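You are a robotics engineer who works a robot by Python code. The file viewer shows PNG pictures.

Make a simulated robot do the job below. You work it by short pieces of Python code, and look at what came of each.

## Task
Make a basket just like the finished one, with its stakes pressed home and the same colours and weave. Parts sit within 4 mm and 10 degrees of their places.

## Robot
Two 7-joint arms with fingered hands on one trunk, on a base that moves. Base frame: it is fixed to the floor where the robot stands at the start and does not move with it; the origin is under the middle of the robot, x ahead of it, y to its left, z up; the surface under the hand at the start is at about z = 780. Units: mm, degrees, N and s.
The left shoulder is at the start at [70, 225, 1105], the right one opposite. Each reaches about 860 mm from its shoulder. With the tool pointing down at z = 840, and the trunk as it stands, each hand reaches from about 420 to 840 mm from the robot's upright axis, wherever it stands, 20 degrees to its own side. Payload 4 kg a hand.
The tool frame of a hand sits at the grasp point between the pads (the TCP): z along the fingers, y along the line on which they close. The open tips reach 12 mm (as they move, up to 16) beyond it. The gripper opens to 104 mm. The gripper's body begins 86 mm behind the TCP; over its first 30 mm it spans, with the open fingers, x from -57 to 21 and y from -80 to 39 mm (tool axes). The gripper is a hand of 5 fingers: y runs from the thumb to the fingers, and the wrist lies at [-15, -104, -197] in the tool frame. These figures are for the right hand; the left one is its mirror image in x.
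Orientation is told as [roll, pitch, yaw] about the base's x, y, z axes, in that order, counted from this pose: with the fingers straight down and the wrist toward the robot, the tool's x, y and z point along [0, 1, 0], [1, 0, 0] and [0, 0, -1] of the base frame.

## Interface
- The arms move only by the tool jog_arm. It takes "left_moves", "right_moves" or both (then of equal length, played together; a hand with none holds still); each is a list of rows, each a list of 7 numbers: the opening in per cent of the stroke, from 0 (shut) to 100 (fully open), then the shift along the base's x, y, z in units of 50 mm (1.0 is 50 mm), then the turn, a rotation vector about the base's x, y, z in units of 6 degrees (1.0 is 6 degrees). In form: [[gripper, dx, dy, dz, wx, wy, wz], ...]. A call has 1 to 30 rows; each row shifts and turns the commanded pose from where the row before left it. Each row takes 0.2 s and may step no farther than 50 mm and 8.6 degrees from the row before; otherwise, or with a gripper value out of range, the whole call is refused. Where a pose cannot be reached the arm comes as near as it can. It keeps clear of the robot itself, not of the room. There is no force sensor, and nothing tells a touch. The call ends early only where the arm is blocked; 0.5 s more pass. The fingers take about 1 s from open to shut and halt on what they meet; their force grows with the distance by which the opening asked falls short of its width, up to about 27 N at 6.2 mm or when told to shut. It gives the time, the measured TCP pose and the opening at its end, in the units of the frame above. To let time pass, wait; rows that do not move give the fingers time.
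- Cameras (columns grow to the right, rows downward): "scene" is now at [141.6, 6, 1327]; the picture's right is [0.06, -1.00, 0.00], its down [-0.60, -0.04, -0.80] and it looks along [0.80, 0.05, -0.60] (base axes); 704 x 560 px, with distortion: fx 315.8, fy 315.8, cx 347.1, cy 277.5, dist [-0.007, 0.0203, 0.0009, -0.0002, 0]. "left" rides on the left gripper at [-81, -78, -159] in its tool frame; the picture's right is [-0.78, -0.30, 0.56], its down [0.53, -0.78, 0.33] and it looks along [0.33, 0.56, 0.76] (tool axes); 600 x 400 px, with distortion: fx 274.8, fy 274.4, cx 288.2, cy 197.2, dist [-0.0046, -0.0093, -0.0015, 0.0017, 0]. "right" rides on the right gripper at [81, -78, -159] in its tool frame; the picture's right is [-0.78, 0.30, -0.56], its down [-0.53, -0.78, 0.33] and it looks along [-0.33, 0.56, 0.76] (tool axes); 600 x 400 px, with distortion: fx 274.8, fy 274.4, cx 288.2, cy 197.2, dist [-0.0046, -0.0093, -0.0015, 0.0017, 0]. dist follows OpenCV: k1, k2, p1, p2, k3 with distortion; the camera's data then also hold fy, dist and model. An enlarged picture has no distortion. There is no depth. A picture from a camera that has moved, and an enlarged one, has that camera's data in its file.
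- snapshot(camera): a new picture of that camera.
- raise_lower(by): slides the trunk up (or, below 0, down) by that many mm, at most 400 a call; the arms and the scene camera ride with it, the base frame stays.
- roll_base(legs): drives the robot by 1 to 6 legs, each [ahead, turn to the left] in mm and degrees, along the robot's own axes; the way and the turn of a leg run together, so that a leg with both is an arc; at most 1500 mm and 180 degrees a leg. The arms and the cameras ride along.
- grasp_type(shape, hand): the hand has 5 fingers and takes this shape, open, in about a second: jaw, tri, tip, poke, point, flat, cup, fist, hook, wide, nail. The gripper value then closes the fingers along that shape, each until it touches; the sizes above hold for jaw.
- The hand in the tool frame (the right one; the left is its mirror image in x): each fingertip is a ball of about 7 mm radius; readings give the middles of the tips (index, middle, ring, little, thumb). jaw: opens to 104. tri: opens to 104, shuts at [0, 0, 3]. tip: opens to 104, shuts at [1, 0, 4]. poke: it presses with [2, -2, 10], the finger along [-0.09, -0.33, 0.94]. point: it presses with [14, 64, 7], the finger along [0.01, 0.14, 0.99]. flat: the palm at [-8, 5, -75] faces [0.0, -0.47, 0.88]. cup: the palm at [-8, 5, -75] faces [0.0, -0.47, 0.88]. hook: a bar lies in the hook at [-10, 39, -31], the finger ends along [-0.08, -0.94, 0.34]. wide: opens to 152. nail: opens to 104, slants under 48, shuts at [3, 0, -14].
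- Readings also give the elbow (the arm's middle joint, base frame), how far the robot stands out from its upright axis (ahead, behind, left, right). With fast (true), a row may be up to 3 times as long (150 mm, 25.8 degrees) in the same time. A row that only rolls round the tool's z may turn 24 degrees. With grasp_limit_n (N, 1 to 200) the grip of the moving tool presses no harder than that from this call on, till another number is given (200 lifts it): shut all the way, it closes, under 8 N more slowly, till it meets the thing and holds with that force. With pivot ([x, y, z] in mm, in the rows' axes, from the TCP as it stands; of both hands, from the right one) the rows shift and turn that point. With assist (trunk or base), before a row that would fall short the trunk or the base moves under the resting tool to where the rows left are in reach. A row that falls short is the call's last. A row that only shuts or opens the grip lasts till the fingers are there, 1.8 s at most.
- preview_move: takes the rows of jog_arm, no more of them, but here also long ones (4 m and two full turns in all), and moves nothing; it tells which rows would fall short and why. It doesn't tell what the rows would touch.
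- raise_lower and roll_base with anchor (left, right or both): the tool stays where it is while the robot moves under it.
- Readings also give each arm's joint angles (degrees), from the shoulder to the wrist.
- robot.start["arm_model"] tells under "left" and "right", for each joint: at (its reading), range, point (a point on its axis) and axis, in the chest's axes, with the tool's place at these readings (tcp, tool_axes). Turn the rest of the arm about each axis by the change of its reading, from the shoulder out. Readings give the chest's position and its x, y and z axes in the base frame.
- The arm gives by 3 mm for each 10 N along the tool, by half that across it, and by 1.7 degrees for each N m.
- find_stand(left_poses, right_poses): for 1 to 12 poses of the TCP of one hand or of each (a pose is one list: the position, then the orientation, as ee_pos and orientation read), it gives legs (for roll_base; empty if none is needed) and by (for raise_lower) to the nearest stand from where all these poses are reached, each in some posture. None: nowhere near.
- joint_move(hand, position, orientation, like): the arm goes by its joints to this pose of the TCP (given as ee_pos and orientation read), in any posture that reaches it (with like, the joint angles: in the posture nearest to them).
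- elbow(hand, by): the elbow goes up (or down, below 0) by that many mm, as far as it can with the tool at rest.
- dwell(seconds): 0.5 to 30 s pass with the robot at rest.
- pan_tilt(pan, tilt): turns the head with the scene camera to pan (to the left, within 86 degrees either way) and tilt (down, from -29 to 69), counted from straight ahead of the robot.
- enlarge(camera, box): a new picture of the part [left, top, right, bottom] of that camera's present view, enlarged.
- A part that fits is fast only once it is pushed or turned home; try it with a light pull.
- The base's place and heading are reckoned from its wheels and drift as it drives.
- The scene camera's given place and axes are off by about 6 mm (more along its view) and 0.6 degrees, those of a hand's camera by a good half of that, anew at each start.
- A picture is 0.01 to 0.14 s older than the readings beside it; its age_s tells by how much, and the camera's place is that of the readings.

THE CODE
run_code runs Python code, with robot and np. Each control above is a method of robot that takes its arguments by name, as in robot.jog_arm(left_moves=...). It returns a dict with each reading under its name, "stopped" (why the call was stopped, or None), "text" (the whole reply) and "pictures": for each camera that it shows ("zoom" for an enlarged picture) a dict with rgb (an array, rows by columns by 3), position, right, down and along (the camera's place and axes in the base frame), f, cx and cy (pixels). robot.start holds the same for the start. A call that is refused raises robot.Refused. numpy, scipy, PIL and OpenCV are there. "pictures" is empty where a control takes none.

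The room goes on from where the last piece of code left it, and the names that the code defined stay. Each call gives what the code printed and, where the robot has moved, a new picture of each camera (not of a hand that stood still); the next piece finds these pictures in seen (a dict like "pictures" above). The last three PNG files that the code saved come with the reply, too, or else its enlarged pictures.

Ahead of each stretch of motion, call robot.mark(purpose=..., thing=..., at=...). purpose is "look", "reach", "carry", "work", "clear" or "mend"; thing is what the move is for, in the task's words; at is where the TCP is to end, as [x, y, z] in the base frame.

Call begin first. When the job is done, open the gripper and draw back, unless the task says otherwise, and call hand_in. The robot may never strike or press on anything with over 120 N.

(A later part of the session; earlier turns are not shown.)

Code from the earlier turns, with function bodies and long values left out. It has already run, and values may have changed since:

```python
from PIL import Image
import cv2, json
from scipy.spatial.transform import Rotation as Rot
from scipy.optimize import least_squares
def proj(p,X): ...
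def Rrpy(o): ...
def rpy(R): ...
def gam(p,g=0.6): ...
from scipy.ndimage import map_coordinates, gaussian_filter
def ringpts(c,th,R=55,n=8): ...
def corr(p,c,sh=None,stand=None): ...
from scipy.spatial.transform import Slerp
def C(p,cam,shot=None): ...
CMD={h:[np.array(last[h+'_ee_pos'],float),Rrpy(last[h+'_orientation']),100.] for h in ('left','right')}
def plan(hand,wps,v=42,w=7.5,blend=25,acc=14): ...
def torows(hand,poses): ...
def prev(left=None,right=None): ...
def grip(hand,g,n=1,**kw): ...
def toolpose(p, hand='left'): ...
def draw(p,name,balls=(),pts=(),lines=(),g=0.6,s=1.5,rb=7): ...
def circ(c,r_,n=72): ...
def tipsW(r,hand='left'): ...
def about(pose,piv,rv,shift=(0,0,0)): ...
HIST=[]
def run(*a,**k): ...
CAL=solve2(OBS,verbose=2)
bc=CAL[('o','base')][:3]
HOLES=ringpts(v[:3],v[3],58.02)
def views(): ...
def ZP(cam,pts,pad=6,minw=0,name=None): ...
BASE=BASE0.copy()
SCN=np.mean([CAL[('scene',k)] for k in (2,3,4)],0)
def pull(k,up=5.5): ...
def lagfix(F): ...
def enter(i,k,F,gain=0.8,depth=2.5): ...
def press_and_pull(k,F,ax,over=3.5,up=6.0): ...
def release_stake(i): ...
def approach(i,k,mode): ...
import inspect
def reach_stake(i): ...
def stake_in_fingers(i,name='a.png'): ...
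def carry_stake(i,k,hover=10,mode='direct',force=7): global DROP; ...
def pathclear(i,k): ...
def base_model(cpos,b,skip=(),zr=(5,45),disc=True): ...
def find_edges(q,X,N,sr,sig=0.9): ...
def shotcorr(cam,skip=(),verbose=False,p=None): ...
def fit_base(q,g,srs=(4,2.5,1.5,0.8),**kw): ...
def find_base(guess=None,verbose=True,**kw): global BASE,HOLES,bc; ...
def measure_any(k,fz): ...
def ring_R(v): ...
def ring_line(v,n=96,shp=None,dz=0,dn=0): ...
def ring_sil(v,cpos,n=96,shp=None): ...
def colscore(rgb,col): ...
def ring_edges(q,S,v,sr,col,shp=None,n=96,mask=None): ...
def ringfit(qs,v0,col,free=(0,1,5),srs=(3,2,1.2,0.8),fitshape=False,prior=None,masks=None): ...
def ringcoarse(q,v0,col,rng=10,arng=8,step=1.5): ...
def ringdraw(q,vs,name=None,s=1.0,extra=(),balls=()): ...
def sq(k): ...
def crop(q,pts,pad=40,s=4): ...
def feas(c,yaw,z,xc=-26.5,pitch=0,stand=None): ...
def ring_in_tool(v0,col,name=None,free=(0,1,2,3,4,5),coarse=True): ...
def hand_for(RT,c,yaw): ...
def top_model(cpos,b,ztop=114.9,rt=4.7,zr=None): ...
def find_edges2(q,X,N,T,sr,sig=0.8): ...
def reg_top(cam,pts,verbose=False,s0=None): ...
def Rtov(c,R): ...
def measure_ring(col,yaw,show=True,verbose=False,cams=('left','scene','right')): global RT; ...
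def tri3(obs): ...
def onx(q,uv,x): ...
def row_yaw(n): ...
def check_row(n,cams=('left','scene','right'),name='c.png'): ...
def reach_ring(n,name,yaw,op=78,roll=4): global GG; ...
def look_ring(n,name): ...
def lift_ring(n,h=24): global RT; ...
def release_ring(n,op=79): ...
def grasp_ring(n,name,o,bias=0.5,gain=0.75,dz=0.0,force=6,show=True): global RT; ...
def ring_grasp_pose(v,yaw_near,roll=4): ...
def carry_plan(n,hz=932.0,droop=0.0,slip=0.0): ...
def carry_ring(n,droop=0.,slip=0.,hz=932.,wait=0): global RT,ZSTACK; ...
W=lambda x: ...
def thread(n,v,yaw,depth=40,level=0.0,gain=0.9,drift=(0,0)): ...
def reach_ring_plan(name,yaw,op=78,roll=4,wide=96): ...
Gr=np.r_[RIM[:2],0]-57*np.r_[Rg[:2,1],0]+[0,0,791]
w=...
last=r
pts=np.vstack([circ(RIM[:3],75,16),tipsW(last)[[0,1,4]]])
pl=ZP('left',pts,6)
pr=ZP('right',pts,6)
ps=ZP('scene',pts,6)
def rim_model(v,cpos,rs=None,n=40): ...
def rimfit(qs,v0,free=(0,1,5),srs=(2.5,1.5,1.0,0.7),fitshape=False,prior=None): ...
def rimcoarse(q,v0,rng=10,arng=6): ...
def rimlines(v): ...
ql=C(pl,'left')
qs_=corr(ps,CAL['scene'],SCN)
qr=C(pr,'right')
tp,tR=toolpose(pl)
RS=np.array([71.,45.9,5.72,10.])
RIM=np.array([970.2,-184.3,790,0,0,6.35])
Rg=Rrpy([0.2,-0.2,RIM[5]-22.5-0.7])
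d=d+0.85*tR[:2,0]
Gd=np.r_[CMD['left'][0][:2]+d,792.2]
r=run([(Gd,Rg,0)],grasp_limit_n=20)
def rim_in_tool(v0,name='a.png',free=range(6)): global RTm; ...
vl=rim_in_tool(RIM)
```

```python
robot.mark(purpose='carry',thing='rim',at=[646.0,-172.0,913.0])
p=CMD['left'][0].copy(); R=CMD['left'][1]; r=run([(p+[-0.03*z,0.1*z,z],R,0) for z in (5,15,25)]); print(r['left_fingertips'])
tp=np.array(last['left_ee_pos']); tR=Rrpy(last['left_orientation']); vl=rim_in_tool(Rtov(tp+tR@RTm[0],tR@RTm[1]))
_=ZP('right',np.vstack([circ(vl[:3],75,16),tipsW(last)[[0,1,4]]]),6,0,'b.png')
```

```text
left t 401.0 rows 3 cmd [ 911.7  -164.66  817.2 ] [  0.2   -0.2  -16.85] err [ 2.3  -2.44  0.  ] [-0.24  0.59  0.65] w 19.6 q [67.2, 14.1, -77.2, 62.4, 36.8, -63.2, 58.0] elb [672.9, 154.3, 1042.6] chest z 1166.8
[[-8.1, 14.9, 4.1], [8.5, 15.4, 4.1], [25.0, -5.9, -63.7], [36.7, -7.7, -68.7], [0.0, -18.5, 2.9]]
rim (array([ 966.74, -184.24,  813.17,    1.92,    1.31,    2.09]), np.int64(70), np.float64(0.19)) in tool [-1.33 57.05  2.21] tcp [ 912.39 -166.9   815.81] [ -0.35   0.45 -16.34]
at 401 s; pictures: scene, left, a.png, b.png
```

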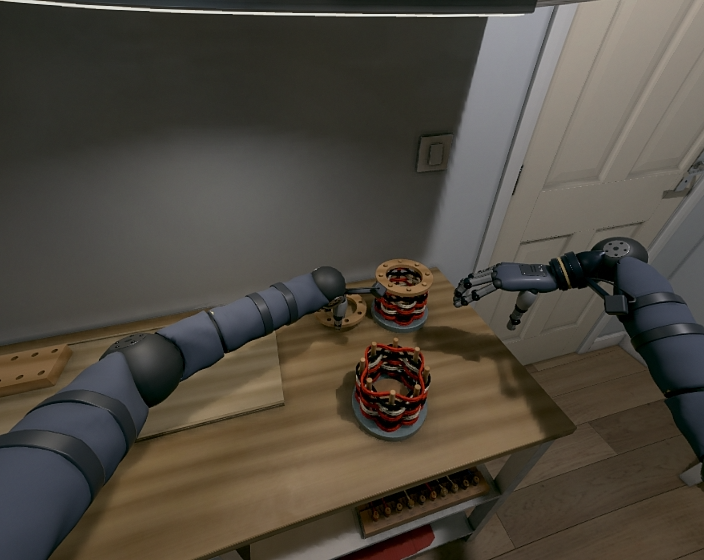

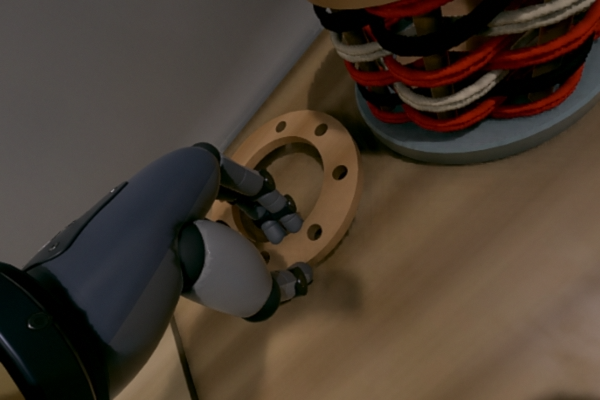

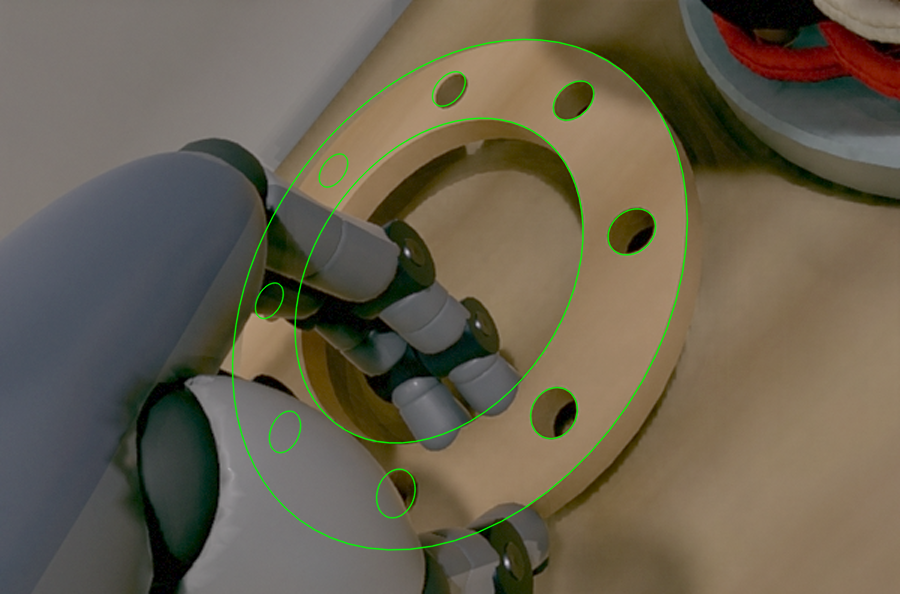

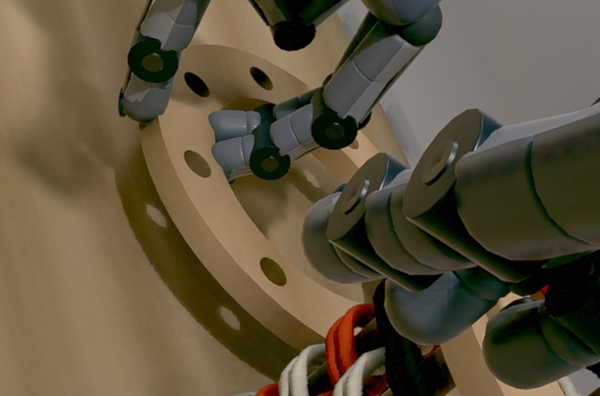

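```python
p=ZP('left',circ(vl[:3],76,16),6); q=C(p,'left'); tp,tR=toolpose(p)
best=None
for dz in (0,2):
    for t in ((0,0),(2,0),(0,2),(2,2),(-1,1)):
        o=rimfit([q],np.r_[vl[:2],vl[2]+dz,t,vl[5]],free=range(6),srs=(3,2,1.2,0.8,0.6))
        if best is None or o[1]>best[1]: best=o
print(best[:3]); vl=best[0]; RTm=(tR.T@(vl[:3]-tp),tR.T@ring_R(vl)); print(RTm[0]); draw(q,'a.png',lines=rimlines(vl),s=1.5)
qr=C(ZP('right',circ(vl[:3],76,16),6),'right'); print(rimfit([qr],rimcoarse(qr,vl,4,3),free=range(6),prior=[3,3,2,3,3,3])[:3])
qs_=corr(ZP('scene',circ(vl[:3],76,16),6),CAL['scene'],SCN); print(rimfit([qs_],rimcoarse(qs_,vl,4,3),free=range(6),prior=[3,3,2,3,3,3])[:3])
# reference: the basket as the still cameras see it now
q=find_base(zr=(103,112),disc=False)
pts=np.vstack([circ(bc-[0,0,22],78,12),circ(bc+[0,0,135],74,12)])
def top_model(cpos,b,ztop=114.9,rt=4.7,zr=None):
    c=np.r_[b[:2],801.92]; H=ringpts(c,b[2],58.02); X=[];N=[];T=[]
    for k in range(8):
        n=np.cross([0,0,1],H[k]-cpos); n/=np.linalg.norm(n)
        for z in np.linspace(102,112.5,6):
            for sd in (-1,1): X.append(H[k]+[0,0,z]+sd*5*n); N.append(sd*n); T.append([0,0,1])
        d=H[k]+[0,0,115]-cpos; a0=np.arctan2(d[1],d[0]); d/=np.linalg.norm(d)
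        for a in a0+np.radians(np.linspace(-45,45,5)):
            u=np.array([np.cos(a),np.sin(a),0]); t=np.array([-u[1],u[0],0]); m=np.cross(t,d); m*=np.sign(m[2])/np.linalg.norm(m)
            X.append(H[k]+[0,0,ztop-1.5]+(5-1.5)*u+1.5*m); N.append(m); T.append(t)
    return np.array(X),np.array(N),np.array(T,float)
REF={c:reg_top(c,np.vstack([circ(bc+[0,0,60],72,12),circ(bc+[0,0,135],74,12)]),True) for c in ('scene','right')}
Image.fromarray(np.hstack([draw(REF[c],None,lines=[circ(h+[0,0,115],4.7) for h in HOLES],s=1.2)[:475] for c in REF])).save('b.png')
```

```text
(array([ 966.75, -184.19,  811.92,    0.74,    2.39,    2.05]), np.int64(114), np.float64(0.11))
[-1.27 57.06  3.46]
(array([ 968.39, -184.69,  812.45,    0.73,    2.18,    2.18]), np.int64(104), np.float64(0.1))
(array([ 967.44, -183.45,  812.5 ,    0.76,    2.32,    2.25]), np.int64(128), np.float64(0.05))
base [ 684.14 -214.18  -24.85] inliers (np.int64(56), 96, np.float64(0.053)) moved [  3.44 -21.68 -11.71]
scene corr [-0.35  0.41  0.03 -0.03  0.    0.02] inl 121 of 136 0.09
right corr [-0.34  0.61 -0.43  0.05  0.03  0.06] inl 118 of 136 0.13
at 401 s; pictures: a.png, b.png
```

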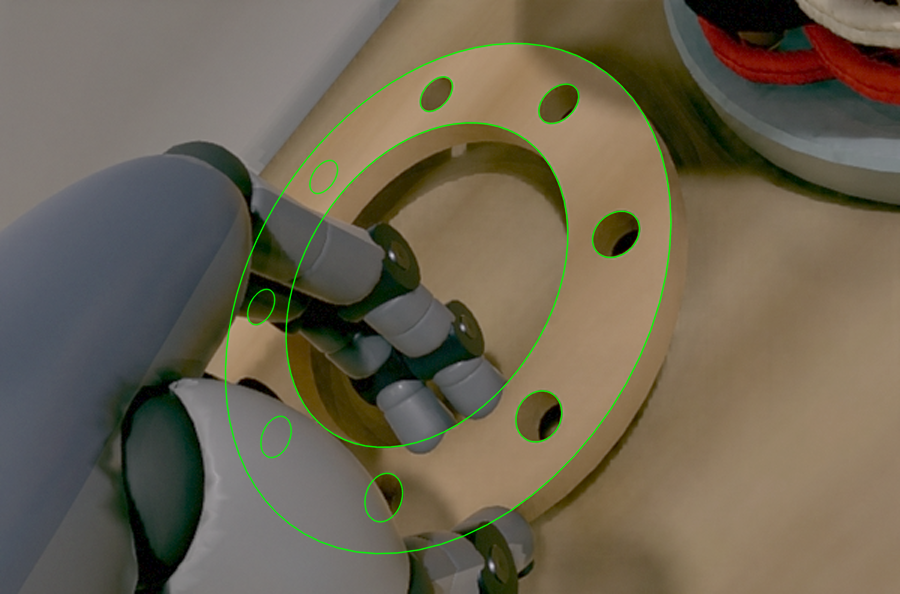

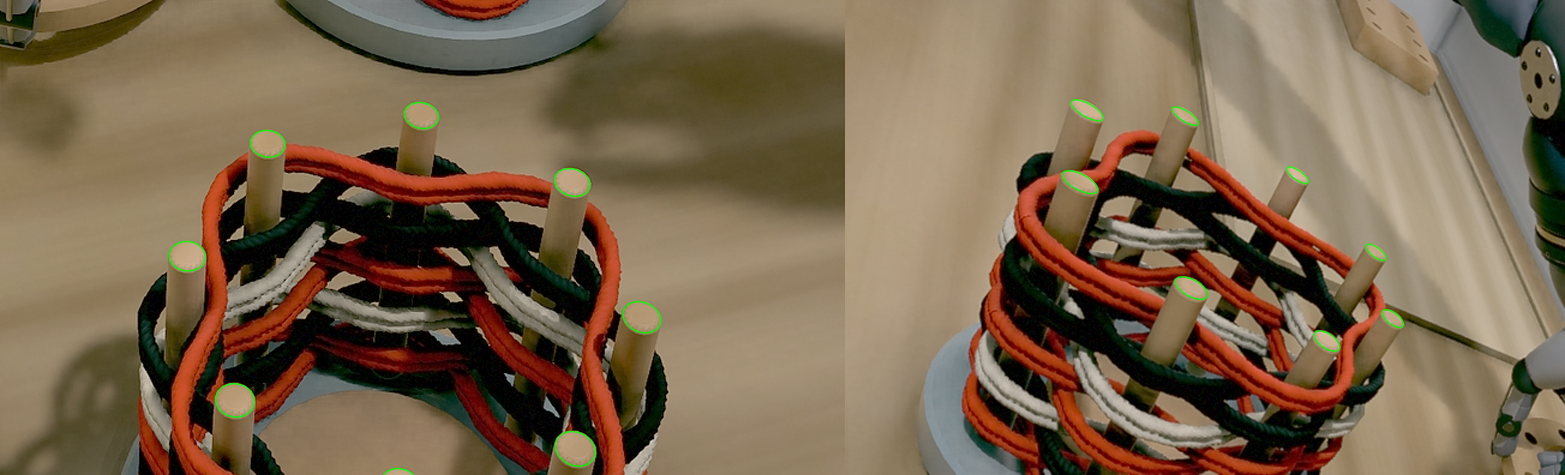

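```python
def rim_hand(c,f,R0,R1):
    Rr=Slerp([0,1],Rot.from_matrix([R0,R1]))(f).as_matrix(); return np.array(c,float)-Rr@RTm[0],Rr
G1,R1=hand_for(RTm,np.r_[bc[:2],937.5],BASE[2]); R0=CMD['left'][1]; E=np.array([1.7,-2.4,-1.2]); print(G1,rpy(R1))
wp=[]
for c,f,vm in (([958,-172,890],0.05,30),([865,-178,955],0.4,42),([bc[0]+14,bc[1]+2,947],1,40),(np.r_[bc[:2],937.5],1,10)):
    p,R=rim_hand(c,f,R0,R1); wp.append((p-E,R,None,vm))
w=plan('left',wp,blend=30,acc=10); t=robot.preview_move(left_moves=torows('left',w))['text']; print(len(w),t)
cs=np.array([x[0]+E+x[1]@RTm[0] for x in w]); print(np.c_[cs.round(0),np.linalg.norm(cs[:,:2]-[930,-340],axis=1).round(0),np.linalg.norm(cs[:,:2]-bc[:2],axis=1).round(0)])
assert 'every row is in reach' in t
r=run(w); print(r['left_fingertips'])
```

```text
[ 643.4  -174.09  938.91] [ -1.1   -1.61 -26.38]
15 every row is in reach
left fingertips at the last pose, as now bent (base frame): [[649.0, -190.0, 935.0], [661.0, -178.0, 935.0], [655.0, -149.0, 1002.0], [661.0, -140.0, 1007.0], [630.0, -161.0, 936.0]]
[[ 967. -183.  822.  161.  284.]
 [ 964. -180.  839.  163.  282.]
 [ 961. -176.  865.  167.  279.]
 [ 951. -173.  889.  168.  270.]
 [ 927. -174.  912.  166.  246.]
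 [ 893. -176.  935.  168.  213.]
 [ 858. -180.  952.  175.  178.]
 [ 820. -188.  953.  188.  138.]
 [ 782. -195.  951.  207.  100.]
 [ 751. -202.  950.  226.   68.]
 [ 726. -207.  948.  244.   43.]
 [ 708. -210.  947.  257.   24.]
 [ 697. -212.  945.  266.   13.]
 [ 689. -214.  941.  272.    5.]
 [ 684. -214.  938.  276.    0.]]
left t 404.5 rows 15 cmd [ 641.7  -171.69  940.11] [ -1.1   -1.61 -26.38] err [ 2.6   0.79 -0.71] [  0.25  -0.16 -16.21] w 19.1 q [70.5, 22.7, -77.2, 122.1, 40.9, -89.2, 68.5] elb [684.4, 198.1, 1061.6] chest z 1165.6
[[-8.0, 15.1, 3.5], [8.1, 14.8, 3.5], [24.8, -4.5, -66.0], [36.3, -4.8, -70.7], [0.0, -18.5, 2.9]]
at 405 s; pictures: scene, left
```

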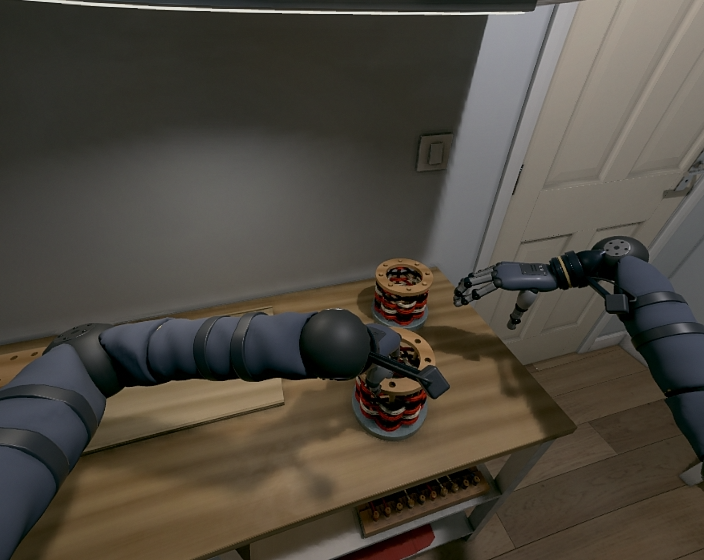

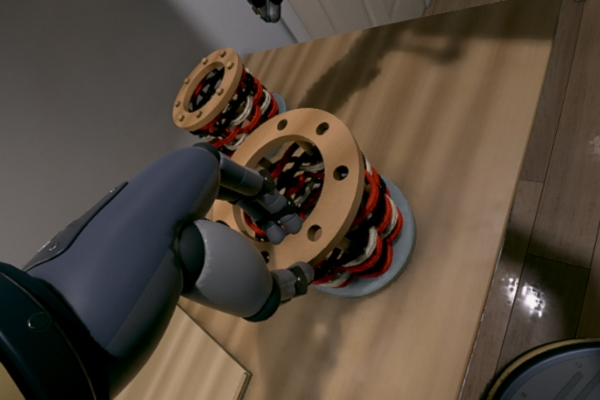

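```python
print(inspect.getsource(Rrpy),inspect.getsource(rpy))
R0=np.array([[0,1,0],[1,0,0],[0,0,-1.]]); print(rpy(CMD['left'][1]),last['left_orientation'])
def hidden(X,cpos,v,m=1.0):
    R=ring_R(v); a=(X-v[:3])@R; c=R.T@(cpos-v[:3]); out=np.zeros(len(X),bool)
    for z in (0,-3.3,-6.6,-10):
        t=(z-a[:,2])/(c[2]-a[:,2]); P=a+(c-a)*t[:,None]; r_=np.hypot(P[:,0],P[:,1]); out|=(t>0)&(r_>46-m)&(r_<71+m)
    return out
def reg_under(cam,v,verbose=True):
    p=ZP(cam,np.vstack([circ(v[:3],73,16),circ(bc+[0,0,98],66,12)]),3); s=np.zeros(6); X,N,T=top_model(p['position'],BASE,115.8); vis=~hidden(X,np.array(p['position']),v,1.5); X,N,T=X[vis],N[vis],T[vis]
    for sr in (2.5,1.8,1.2,0.8):
        e,n,ok,_=find_edges2(corr(p,CAL[cam],s),X,N,T,sr)
        f=lambda s: np.r_[(((proj(corr(p,CAL[cam],s),X)-e)*n).sum(1))[ok]/0.2,s/[.8,.8,.8,.1,.1,.1]*0.7]
        so=least_squares(f,s,loss='cauchy',f_scale=max(1,sr)); s=so.x
    res=np.abs(so.fun[:-6])*0.2
    if verbose: print(cam,'corr',s,'inl',(res<0.3).sum(),'of',len(X),np.median(res).round(2))
    return corr(p,CAL[cam],s),X
def rim_left(v0):
    global RTm
    p=ZP('left',circ(v0[:3],76,16),6); q=C(p,'left'); tp,tR=toolpose(p); v0=Rtov(tp+tR@RTm[0],tR@RTm[1]); best=None; dy=tR[:,1]; ax_=tR[:,0]
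    for a in (0,2,4,-2):
        for b in (0,-2,2):
            Rd=Rot.from_rotvec(np.radians(a*ax_*np.sign(np.cross(ax_,dy)[2])*-1+[0,0,b])).as_matrix(); v=Rtov(tp+Rd@(v0[:3]-tp),Rd@ring_R(v0))
            o=rimfit([q],v,free=range(6),srs=(2.5,1.6,1.0,0.7))
            if best is None or o[1]>best[1]: best=o
            if o[1]>108: break
        if best[1]>108: break
    v=best[0]; RTm=(tR.T@(v[:3]-tp),tR.T@ring_R(v)); print('left alone',best[:3],'in tool',RTm[0]); return v
def measure_rim():
    tp=np.array(last['left_ee_pos']); tR=Rrpy(last['left_orientation']); v=rim_left(Rtov(tp+tR@RTm[0],tR@RTm[1])); tgt=np.r_[bc[:2],927.4,0,0,BASE[2]]; out={}; ims=[]
    for c in ('left','scene','right'):
        q,X=reg_under(c,v); o=rimfit([q],v,free=range(6),srs=(3,2,1.2,0.8,0.6),prior=[3,3,2,1,1,1]); out[c]=(q,o[0]); print('   ',c,o[0]-tgt,o[1:3])
        i=draw(q,None,lines=rimlines(o[0]),pts=X,s=1.2); ims.append(cv2.resize(i,(int(i.shape[1]*430/i.shape[0]),430)))
    Image.fromarray(np.hstack(ims)).save('a.png')
    o=rimfit([x[0] for x in out.values()],np.mean([x[1] for x in out.values()],0),free=range(6),srs=(1.5,1,0.8)); print('joint',o[0]-tgt,o[1:3]); return o[0],out
vr,out=measure_rim()
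```

```text
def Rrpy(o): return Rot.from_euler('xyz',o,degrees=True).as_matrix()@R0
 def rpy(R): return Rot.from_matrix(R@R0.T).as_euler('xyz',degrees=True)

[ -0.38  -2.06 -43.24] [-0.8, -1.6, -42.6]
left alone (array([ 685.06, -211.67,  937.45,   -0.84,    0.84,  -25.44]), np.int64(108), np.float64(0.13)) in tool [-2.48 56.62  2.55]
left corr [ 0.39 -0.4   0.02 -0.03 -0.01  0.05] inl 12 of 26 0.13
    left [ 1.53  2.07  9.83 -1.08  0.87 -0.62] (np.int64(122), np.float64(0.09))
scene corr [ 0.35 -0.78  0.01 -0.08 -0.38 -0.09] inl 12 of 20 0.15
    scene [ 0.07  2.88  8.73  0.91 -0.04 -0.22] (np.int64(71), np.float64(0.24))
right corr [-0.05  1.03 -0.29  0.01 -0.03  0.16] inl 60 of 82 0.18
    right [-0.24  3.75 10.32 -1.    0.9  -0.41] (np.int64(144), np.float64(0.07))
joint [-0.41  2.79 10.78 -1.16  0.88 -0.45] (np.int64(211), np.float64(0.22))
at 405 s; pictures: a.png
```

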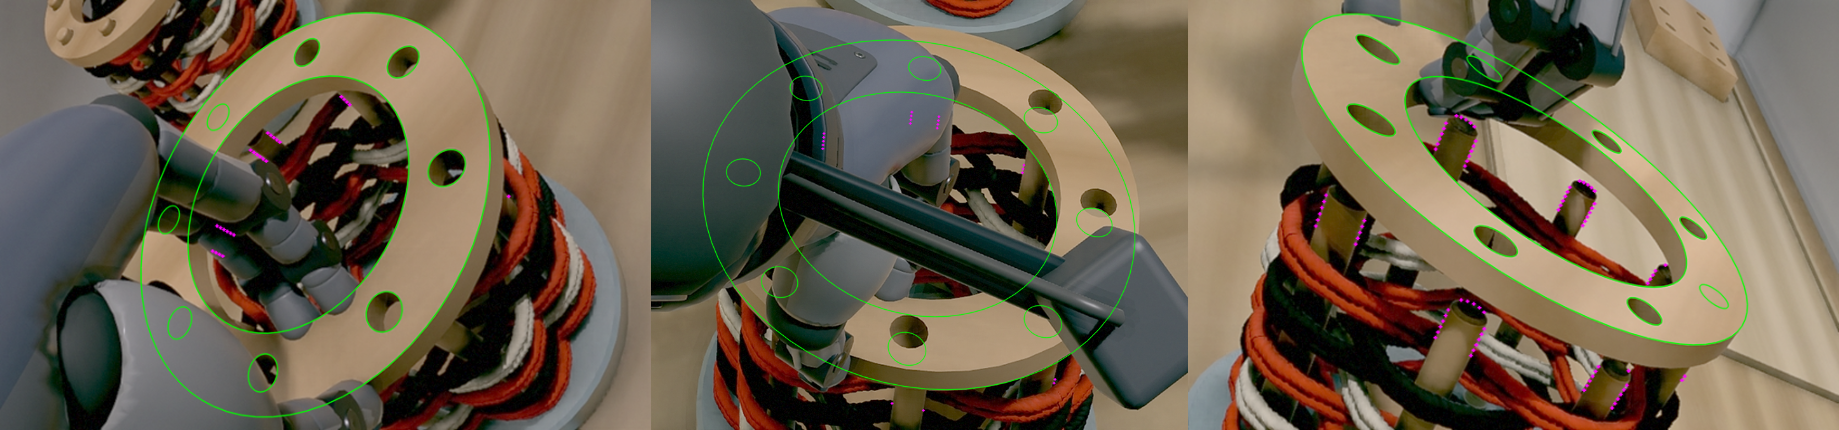

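```python
QREF=q; print(QREF['rgb'].shape,QREF['position'])
def ref_points(qr):
    X=[];N=[];T=[]; a0=np.arctan2(*(qr['position']-bc)[1::-1]); a=a0+np.radians(np.linspace(-100,100,50)); u=np.stack([np.cos(a),np.sin(a),0*a],1); t=np.stack([-u[:,1],u[:,0],0*a],1)
    for r_,z in ((74.8,801.92),(76,781)):
        P=np.r_[bc[:2],z]+r_*u; d=P-qr['position']; m=np.cross(t,d); m/=np.linalg.norm(m,axis=1)[:,None]; X.append(P); N.append(m); T.append(t)
    for n in range(1,7):
        v=np.r_[bc[:2],801.92+10*n-5,0,0,row_yaw(n)]; P,M,sn=ring_sil(v,qr['position']); Tn=np.vstack([ring_line(v)[1]]*2); rel=(P-bc)[:,:2]; ok=(rel@[np.cos(a0),np.sin(a0)]>0)&(np.linalg.norm(rel,axis=1)>58)&(sn>0.5)
        X.append(P[ok]); N.append(M[ok]); T.append(Tn[ok])
    X,N,T=np.vstack(X),np.vstack(N),np.vstack(T)
    for sr in (1.8,0.8):
        e,n,ok,d=find_edges2(qr,X,N,T,sr); X=(X+N*d[:,None])[ok]; N=N[ok]; T=T[ok]
    return X,N,T
SREF=ref_points(QREF)
def reg_scene(v):
    p=ZP('scene',circ(bc,88,16),2); X,N,T=SREF; s=SCN.copy()
    for sr in (1.5,1.0,0.7):
        e,n,ok,_=find_edges2(corr(p,CAL['scene'],s),X,N,T,sr)
        f=lambda s: np.r_[(((proj(corr(p,CAL['scene'],s),X)-e)*n).sum(1))[ok]/0.1,(s-SCN)/[.4,.4,.6,.03,.03,.03]]
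        so=least_squares(f,s,loss='cauchy',f_scale=max(1,sr)); s=so.x
    res=np.abs(so.fun[:-6])*0.1; print('scene corr',s,'inl',(res<0.2).sum(),'of',len(X),np.median(res).round(2))
    return corr(ZP('scene',circ(v[:3],75,16),3),CAL['scene'],s),np.zeros((0,3))
def measure_rim():
    tp=np.array(last['left_ee_pos']); tR=Rrpy(last['left_orientation']); v=rim_left(Rtov(tp+tR@RTm[0],tR@RTm[1])); tgt=np.r_[bc[:2],927.4,0,0,BASE[2]]; out={}; ims=[]
    for c in ('right','scene'):
        q,X=reg_under(c,v) if c=='right' else reg_scene(v); o=rimfit([q],v,free=range(6),srs=(3,2,1.2,0.8,0.6),prior=[3,3,2,.5,.5,.5]); out[c]=(q,o[0]); print('   ',c,o[0]-tgt,o[1:3]); v=o[0] if c=='right' else v
        i=draw(q,None,lines=rimlines(o[0]),pts=X,s=1.2); ims.append(cv2.resize(i,(int(i.shape[1]*500/i.shape[0]),500)))
    Image.fromarray(np.hstack(ims)).save('a.png')
    o=rimfit([x[0] for x in out.values()],np.mean([x[1] for x in out.values()],0),free=range(6),srs=(1.5,1,0.8)); print('joint',o[0]-tgt,o[1:3]); return o[0],out
vr,out=measure_rim()
```

```text
(563, 704, 3) [ 362.73  -37.75 1389.62]
left alone (array([ 685.2 , -211.8 ,  937.18,   -1.13,    0.95,  -25.6 ]), np.int64(111), np.float64(0.13)) in tool [-2.47 56.79  2.83]
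right corr [-0.16  0.94 -0.34  0.02 -0.06  0.16] inl 61 of 82 0.17
    right [-0.29  3.65 10.4  -0.99  0.86 -0.42] (np.int64(144), np.float64(0.07))
scene corr [-0.65  0.46  0.82 -0.03 -0.03  0.01] inl 287 of 348 0.07
    scene [-1.33  3.85 13.05 -0.69  1.03 -0.45] (np.int64(106), np.float64(0.1))
joint [-0.39  2.87 10.77 -1.1   0.9  -0.38] (np.int64(185), np.float64(0.18))
at 405 s; pictures: a.png
```

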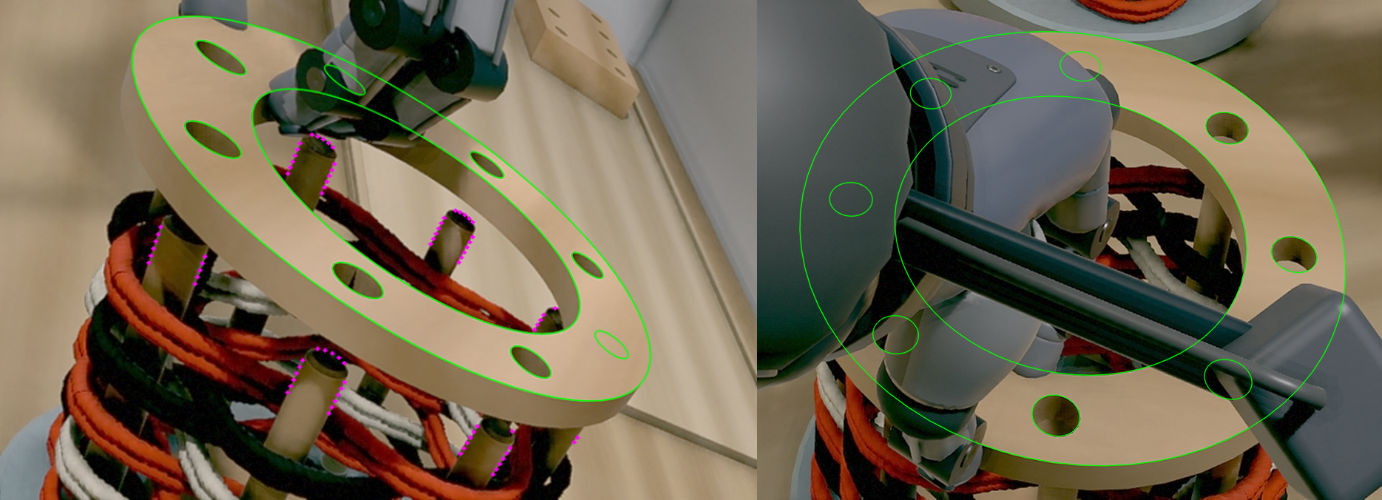

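```python
def rim_step(v,d,dz,steps=(0.5,0.85,1),rot=1.0):
    rv=rot*np.r_[-v[3:5],BASE[2]-v[5]]; rows=[]
    for t in steps:
        p,R=about(CMD['left'],v[:3],rv*min(1,t*1.5),np.r_[np.array(d)*min(1,t*1.5),dz*t]); rows.append((p,R,0))
    r=run(rows); print(r['left_fingertips'][:2],r['left_fingertips'][4]); return r
rim_step(vr,[0.4,-2.0],-7.3)
vr,out=measure_rim()
```

```text
left t 405.5 rows 3 cmd [ 641.81 -174.01  932.9 ] [  1.03  -1.96 -42.91] err [ 3.39 -1.79  0.  ] [-0.07  0.56  0.2 ] w 19.6 q [70.5, 21.4, -78.6, 121.0, 39.5, -89.8, 68.4] elb [685.6, 189.9, 1065.1] chest z 1165.6
[[-8.6, 15.6, 3.3], [8.9, 14.8, 4.2]] [-1.1, -17.6, 2.7]
left alone (array([ 686.2 , -214.35,  930.08,    0.49,    0.17,  -23.95]), np.int64(119), np.float64(0.13)) in tool [-1.53 56.84  3.55]
right corr [-0.22  1.39  0.04  0.02 -0.    0.1 ] inl 25 of 40 0.17
    right [1.06 0.51 2.47 0.69 0.27 1.12] (np.int64(139), np.float64(0.08))
scene corr [-0.41  0.45  0.82 -0.02 -0.01  0.01] inl 290 of 348 0.07
    scene [0.44 0.1  3.92 0.69 0.32 1.06] (np.int64(106), np.float64(0.08))
joint [ 0.95 -0.29  2.91  0.54  0.27  1.09] (np.int64(210), np.float64(0.14))
at 406 s; pictures: scene, left, a.png
```

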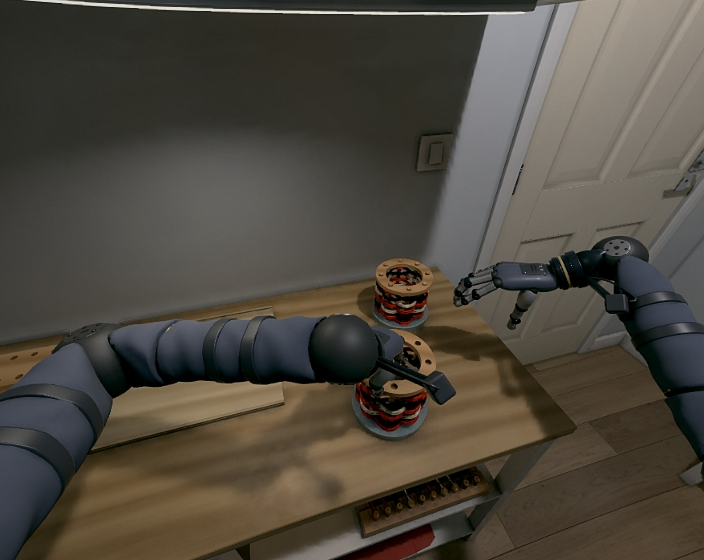

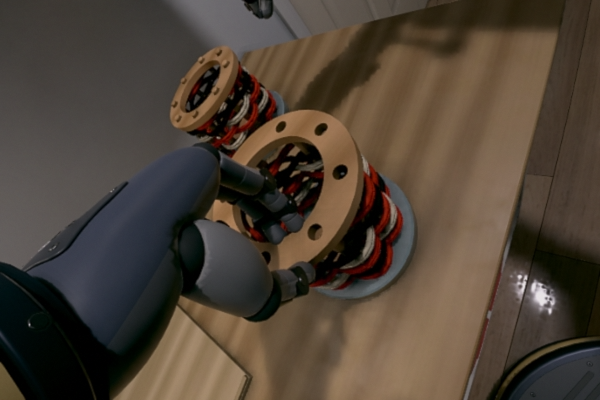

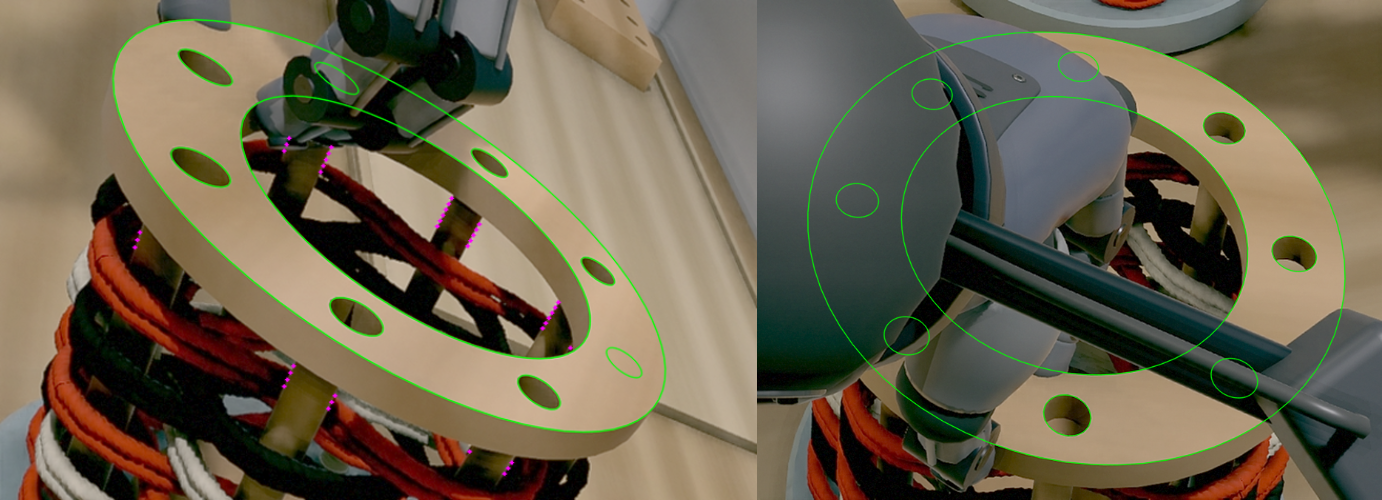

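```python
rim_step(vr,[-0.8,0.3],-6.7,steps=(0.15,0.4,0.67,1),rot=0.75)
vr,out=measure_rim()
```

```text
left t 406.7 rows 4 cmd [ 641.58 -173.08  925.76] [  0.87  -2.39 -43.72] err [ 2.82 -1.92 -1.36] [0.21 0.33 0.62] w 19.6 q [69.6, 21.7, -79.4, 121.1, 38.1, -88.9, 68.1] elb [685.4, 195.4, 1060.2] chest z 1165.6
[[-8.6, 15.6, 3.3], [8.9, 14.8, 4.2]] [-1.1, -17.6, 2.7]
left alone (array([ 684.58, -214.59,  922.46,    0.42,    0.02,  -24.82]), np.int64(118), np.float64(0.1)) in tool [-1.74 56.75  3.79]
right corr [-2.42 -4.59  0.   -0.01  0.02  0.03] inl 5 of 6 0.09
    right [-1.73 -5.57 -5.56  0.59  0.09  0.21] (np.int64(136), np.float64(0.09))
scene corr [-0.84  0.43  1.01 -0.02 -0.03  0.02] inl 279 of 348 0.08
    scene [-12.04   0.54  10.16   3.83   0.63   2.65] (np.int64(67), np.float64(0.24))
joint [-6.9  -2.45  3.02  2.25 -0.08  0.79] (np.int64(74), np.float64(0.45))
at 407 s; pictures: scene, left, a.png
```

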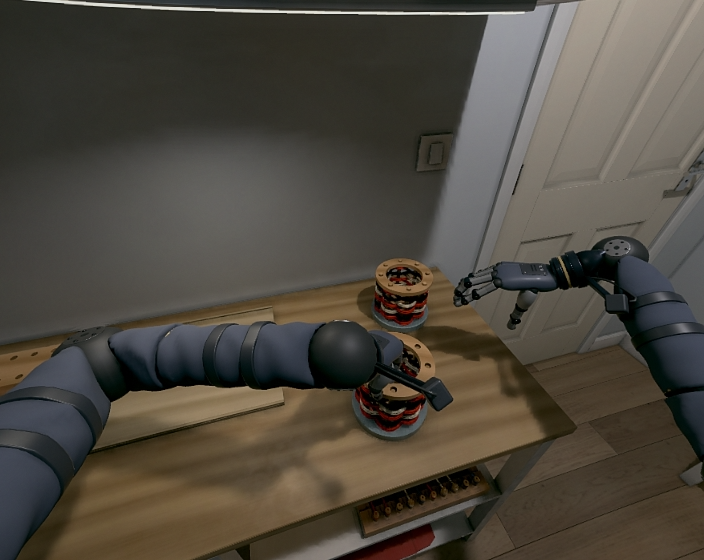

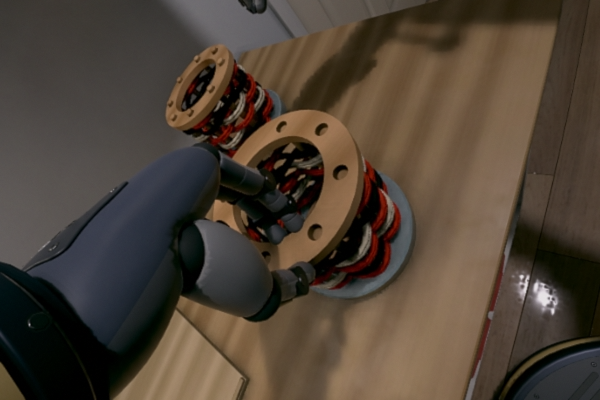

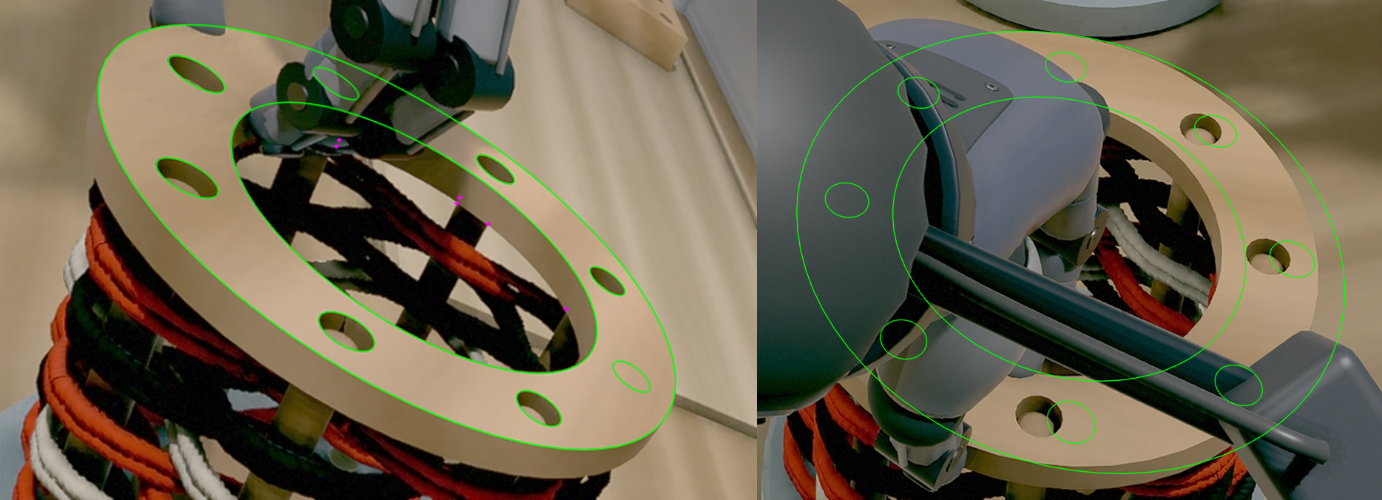

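```python
p=CMD['left'][0].copy(); R=CMD['left'][1]
r=run([(p+[-0.03*z,0.04*z,-z],R,0) for z in (3.5,7.5,10.0,11.0)]); print(r['left_fingertips'][:2],r['left_fingertips'][4])
tp=np.array(last['left_ee_pos']); tR=Rrpy(last['left_orientation']); vl=rim_left(Rtov(tp+tR@RTm[0],tR@RTm[1]))
pts=np.vstack([circ(vl[:3],73,16),circ(bc+[0,0,90],70,12)])
Image.fromarray(np.hstack([gam(ZP('right',pts,3)),gam(ZP('left',pts,3))])).save('a.png'); ZP('scene',pts,3,0,'b.png')
_=reg_scene(vl)
```

```text
left t 408.0 rows 4 cmd [ 641.25 -172.64  914.76] [  0.87  -2.39 -43.72] err [ 1.25 -2.56 -0.36] [0.21 0.33 0.72] w 19.6 q [68.5, 21.7, -80.4, 120.8, 36.3, -88.2, 68.4] elb [681.7, 192.2, 1053.3] chest z 1165.6
[[-8.6, 15.6, 3.3], [8.9, 14.8, 4.2]] [-1.1, -17.6, 2.7]
left alone (array([ 683.46, -215.24,  911.67,    0.21,   -0.17,  -24.64]), np.int64(107), np.float64(0.09)) in tool [-1.68 56.8   3.24]
scene corr [-0.72  0.33  0.79 -0.02 -0.04  0.01] inl 253 of 348 0.08
at 408 s; pictures: scene, left, a.png, b.png
```

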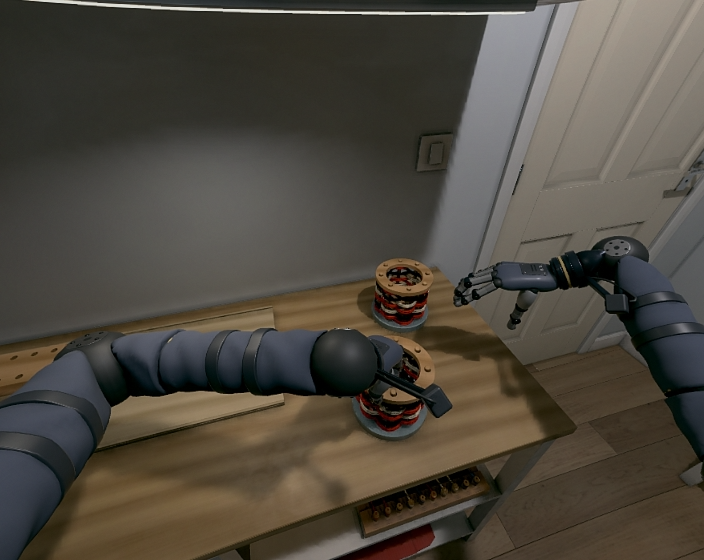

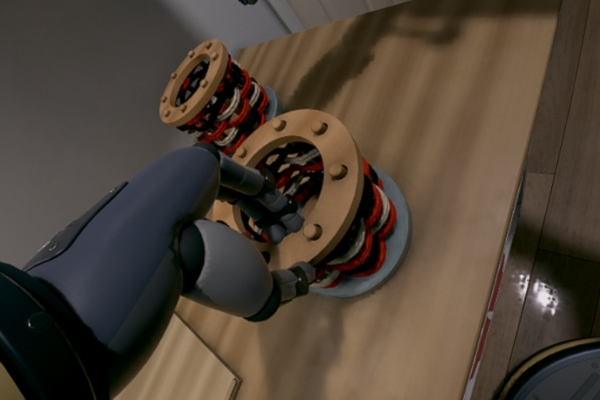

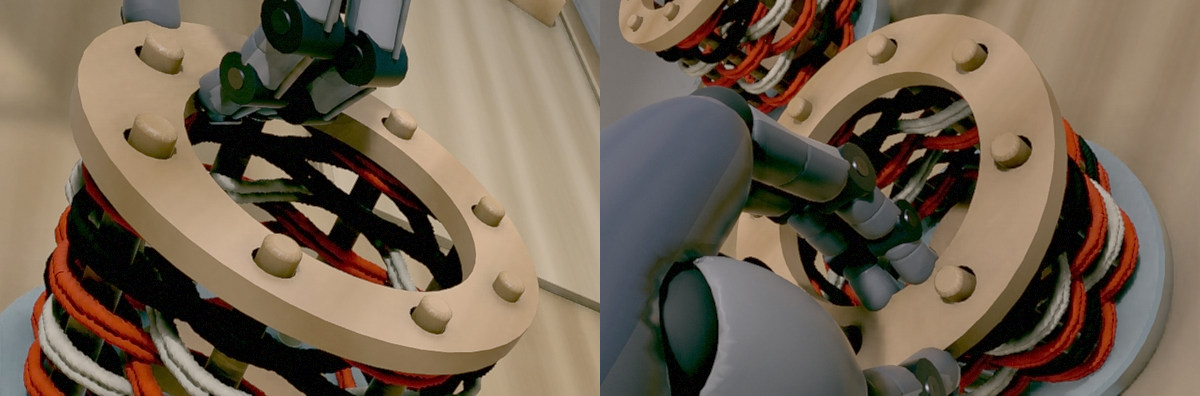

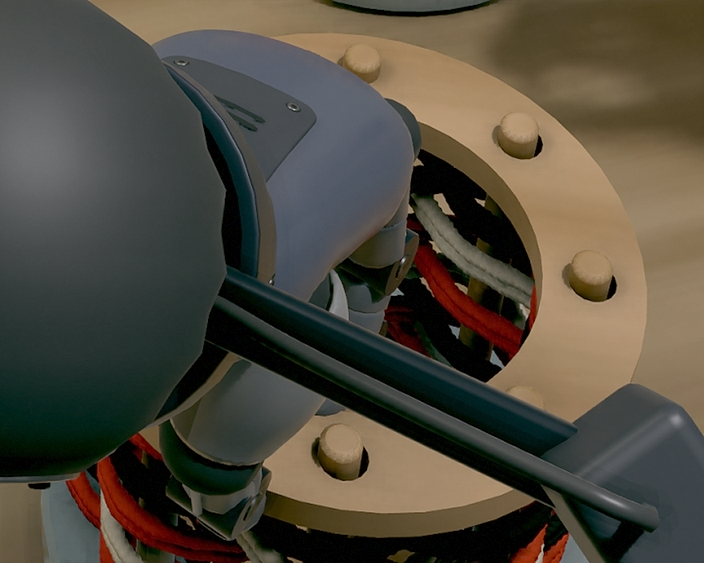

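```python
robot.mark(purpose='clear',thing='rim',at=[560.0,40.0,1010.0])
r=grip('left',42,grasp_limit_n=200); print(r['left_fingertips'])
Image.fromarray(np.hstack([gam(ZP('right',pts,3)),gam(ZP('left',pts,3))])).save('a.png')
```

```text
left t 409.4 rows 1 cmd [ 641.25 -172.64  914.76] [  0.87  -2.39 -43.72] err [ 1.15 -2.86 -0.56] [0.21 0.33 0.62] w 44.2 q [68.5, 21.7, -80.4, 120.8, 36.3, -88.0, 68.4] elb [681.7, 190.3, 1050.8] chest z 1165.6
[[-9.4, 29.2, 3.7], [9.3, 29.8, 4.4], [24.4, -7.7, -56.8], [37.2, -8.6, -61.9], [-0.5, -30.0, 1.8]]
at 409 s; pictures: scene, left, a.png
```

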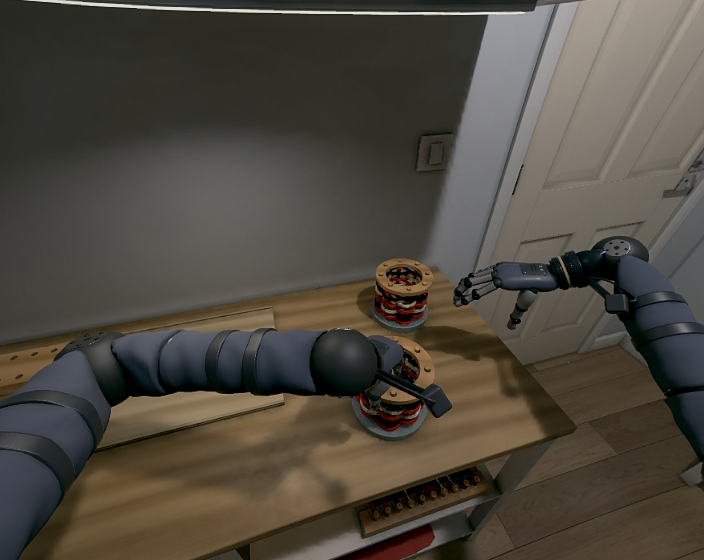

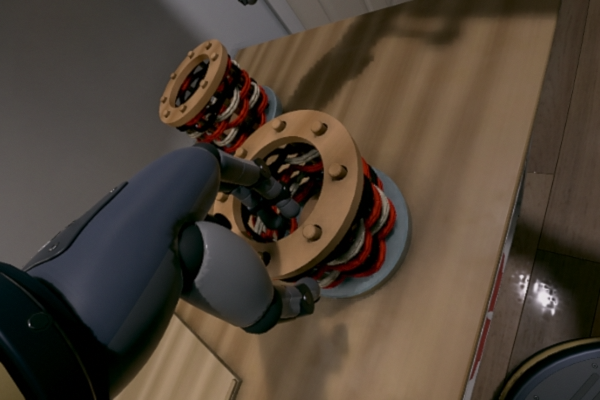

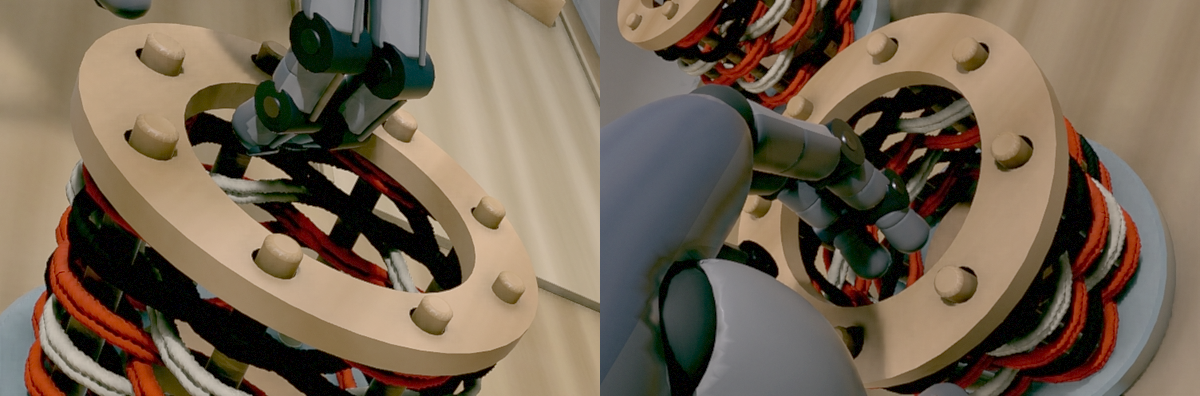

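```python
robot.mark(purpose='clear',thing='rim',at=[560,40,1010])
p=CMD['left'][0]
rows=plan('left',[(np.r_[p[:2],968],None,None,22),([560,40,1010],None,100,45)],blend=15)
for r in rows: print(np.round(r[0],1),round(r[2]))
print(prev(rows))
```

```text
[ 641.3 -172.6  925.9] 42
[ 641.3 -172.6  946.4] 42
[ 640.  -169.5  964.6] 42
[ 631.9 -148.2  972.8] 49
[ 618.1 -112.   980. ] 59
[603.  -72.6 987.8] 69
[588.4 -34.3 995.3] 80
[ 576.6   -3.5 1001.4] 88
[ 567.9   19.2 1005.9] 94
[ 562.4   33.7 1008.8] 98
[ 560.   40. 1010.] 100
11 rows; left hand would fall short: row 7, 8, 9, 10, 11 (row 7: joint 4 at its end (1 is at the shoulder); short by 35.0 mm and 0.0 degrees; the last pose is in reach with the trunk moved by -200.0 mm; with assist the robot looks for a place from which the rows are in reach)
left fingertips at the last pose, as now bent (base frame): [[577.0, 12.0, 1006.0], [589.0, 25.0, 1006.0], [572.0, 62.0, 1065.0], [579.0, 72.0, 1071.0], [540.0, 58.0, 1006.0]]
None
at 409 s; pictures: scene
```

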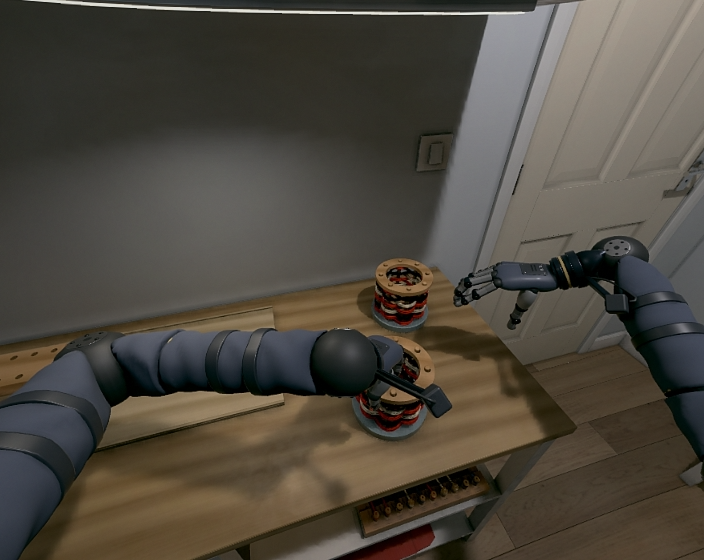

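```python
for tgt,o in [([700,10,990],None),([720,30,985],[0,-5,-30]),([690,30,985],[0,-10,-30])]:
    rows=plan('left',[(np.r_[p[:2],968],None,None,22),(tgt,o,100,45)],blend=15)
    print(tgt,o); prev(rows)
```

```text
[700, 10, 990] None
10 rows; every row is in reach
left fingertips at the last pose, as now bent (base frame): [[717.0, -18.0, 986.0], [729.0, -5.0, 986.0], [712.0, 32.0, 1045.0], [719.0, 42.0, 1051.0], [680.0, 29.0, 986.0]]
[720, 30, 985] [0, -5, -30]
11 rows; every row is in reach
left fingertips at the last pose, as now bent (base frame): [[743.0, 6.0, 982.0], [751.0, 22.0, 982.0], [724.0, 56.0, 1039.0], [728.0, 67.0, 1045.0], [696.0, 43.0, 979.0]]
[690, 30, 985] [0, -10, -30]
10 rows; left hand would fall short: row 9 (row 9: joint 4 at its end (1 is at the shoulder); short by 18.0 mm and 1.0 degrees; the last pose is in reach with the trunk moved by -100.0 mm; with assist the robot looks for a place from which the rows are in reach)
left fingertips at the last pose, as now bent (base frame): [[712.0, 6.0, 985.0], [721.0, 22.0, 985.0], [690.0, 58.0, 1038.0], [694.0, 70.0, 1043.0], [666.0, 43.0, 977.0]]
at 409 s; pictures: scene
```

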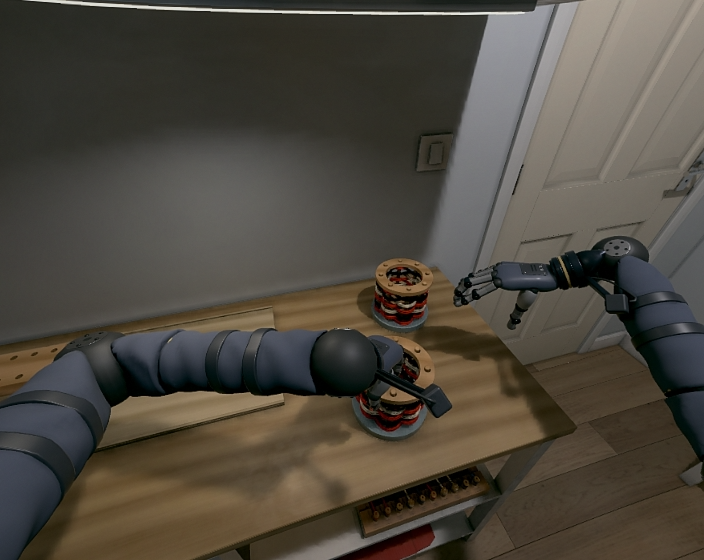

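```python
robot.mark(purpose='clear',thing='rim',at=[700,10,990])
rows=plan('left',[(np.r_[p[:2],968],None,None,22),([700,10,990],None,100,45)],blend=15)
r=run(rows)
print(last['stopped'],last['left_ee_pos'],last['left_orientation'],last['left_width'],last['left_elbow'])
```

```text
left t 411.8 rows 10 cmd [700.  10. 990.] [  0.87  -2.39 -43.72] err [ 1.4 -1.7 -0.3] [0.   0.25 0.51] w 98.0 q [70.0, 59.9, -64.4, 136.1, 58.9, -77.2, 49.5] elb [624.3, 397.8, 1114.1] chest z 1167.3
None [701.4, 8.3, 989.7] [0.7, -2.2, -43.2] 98.0 [624.3, 397.8, 1114.1]
at 412 s; pictures: scene, left
```

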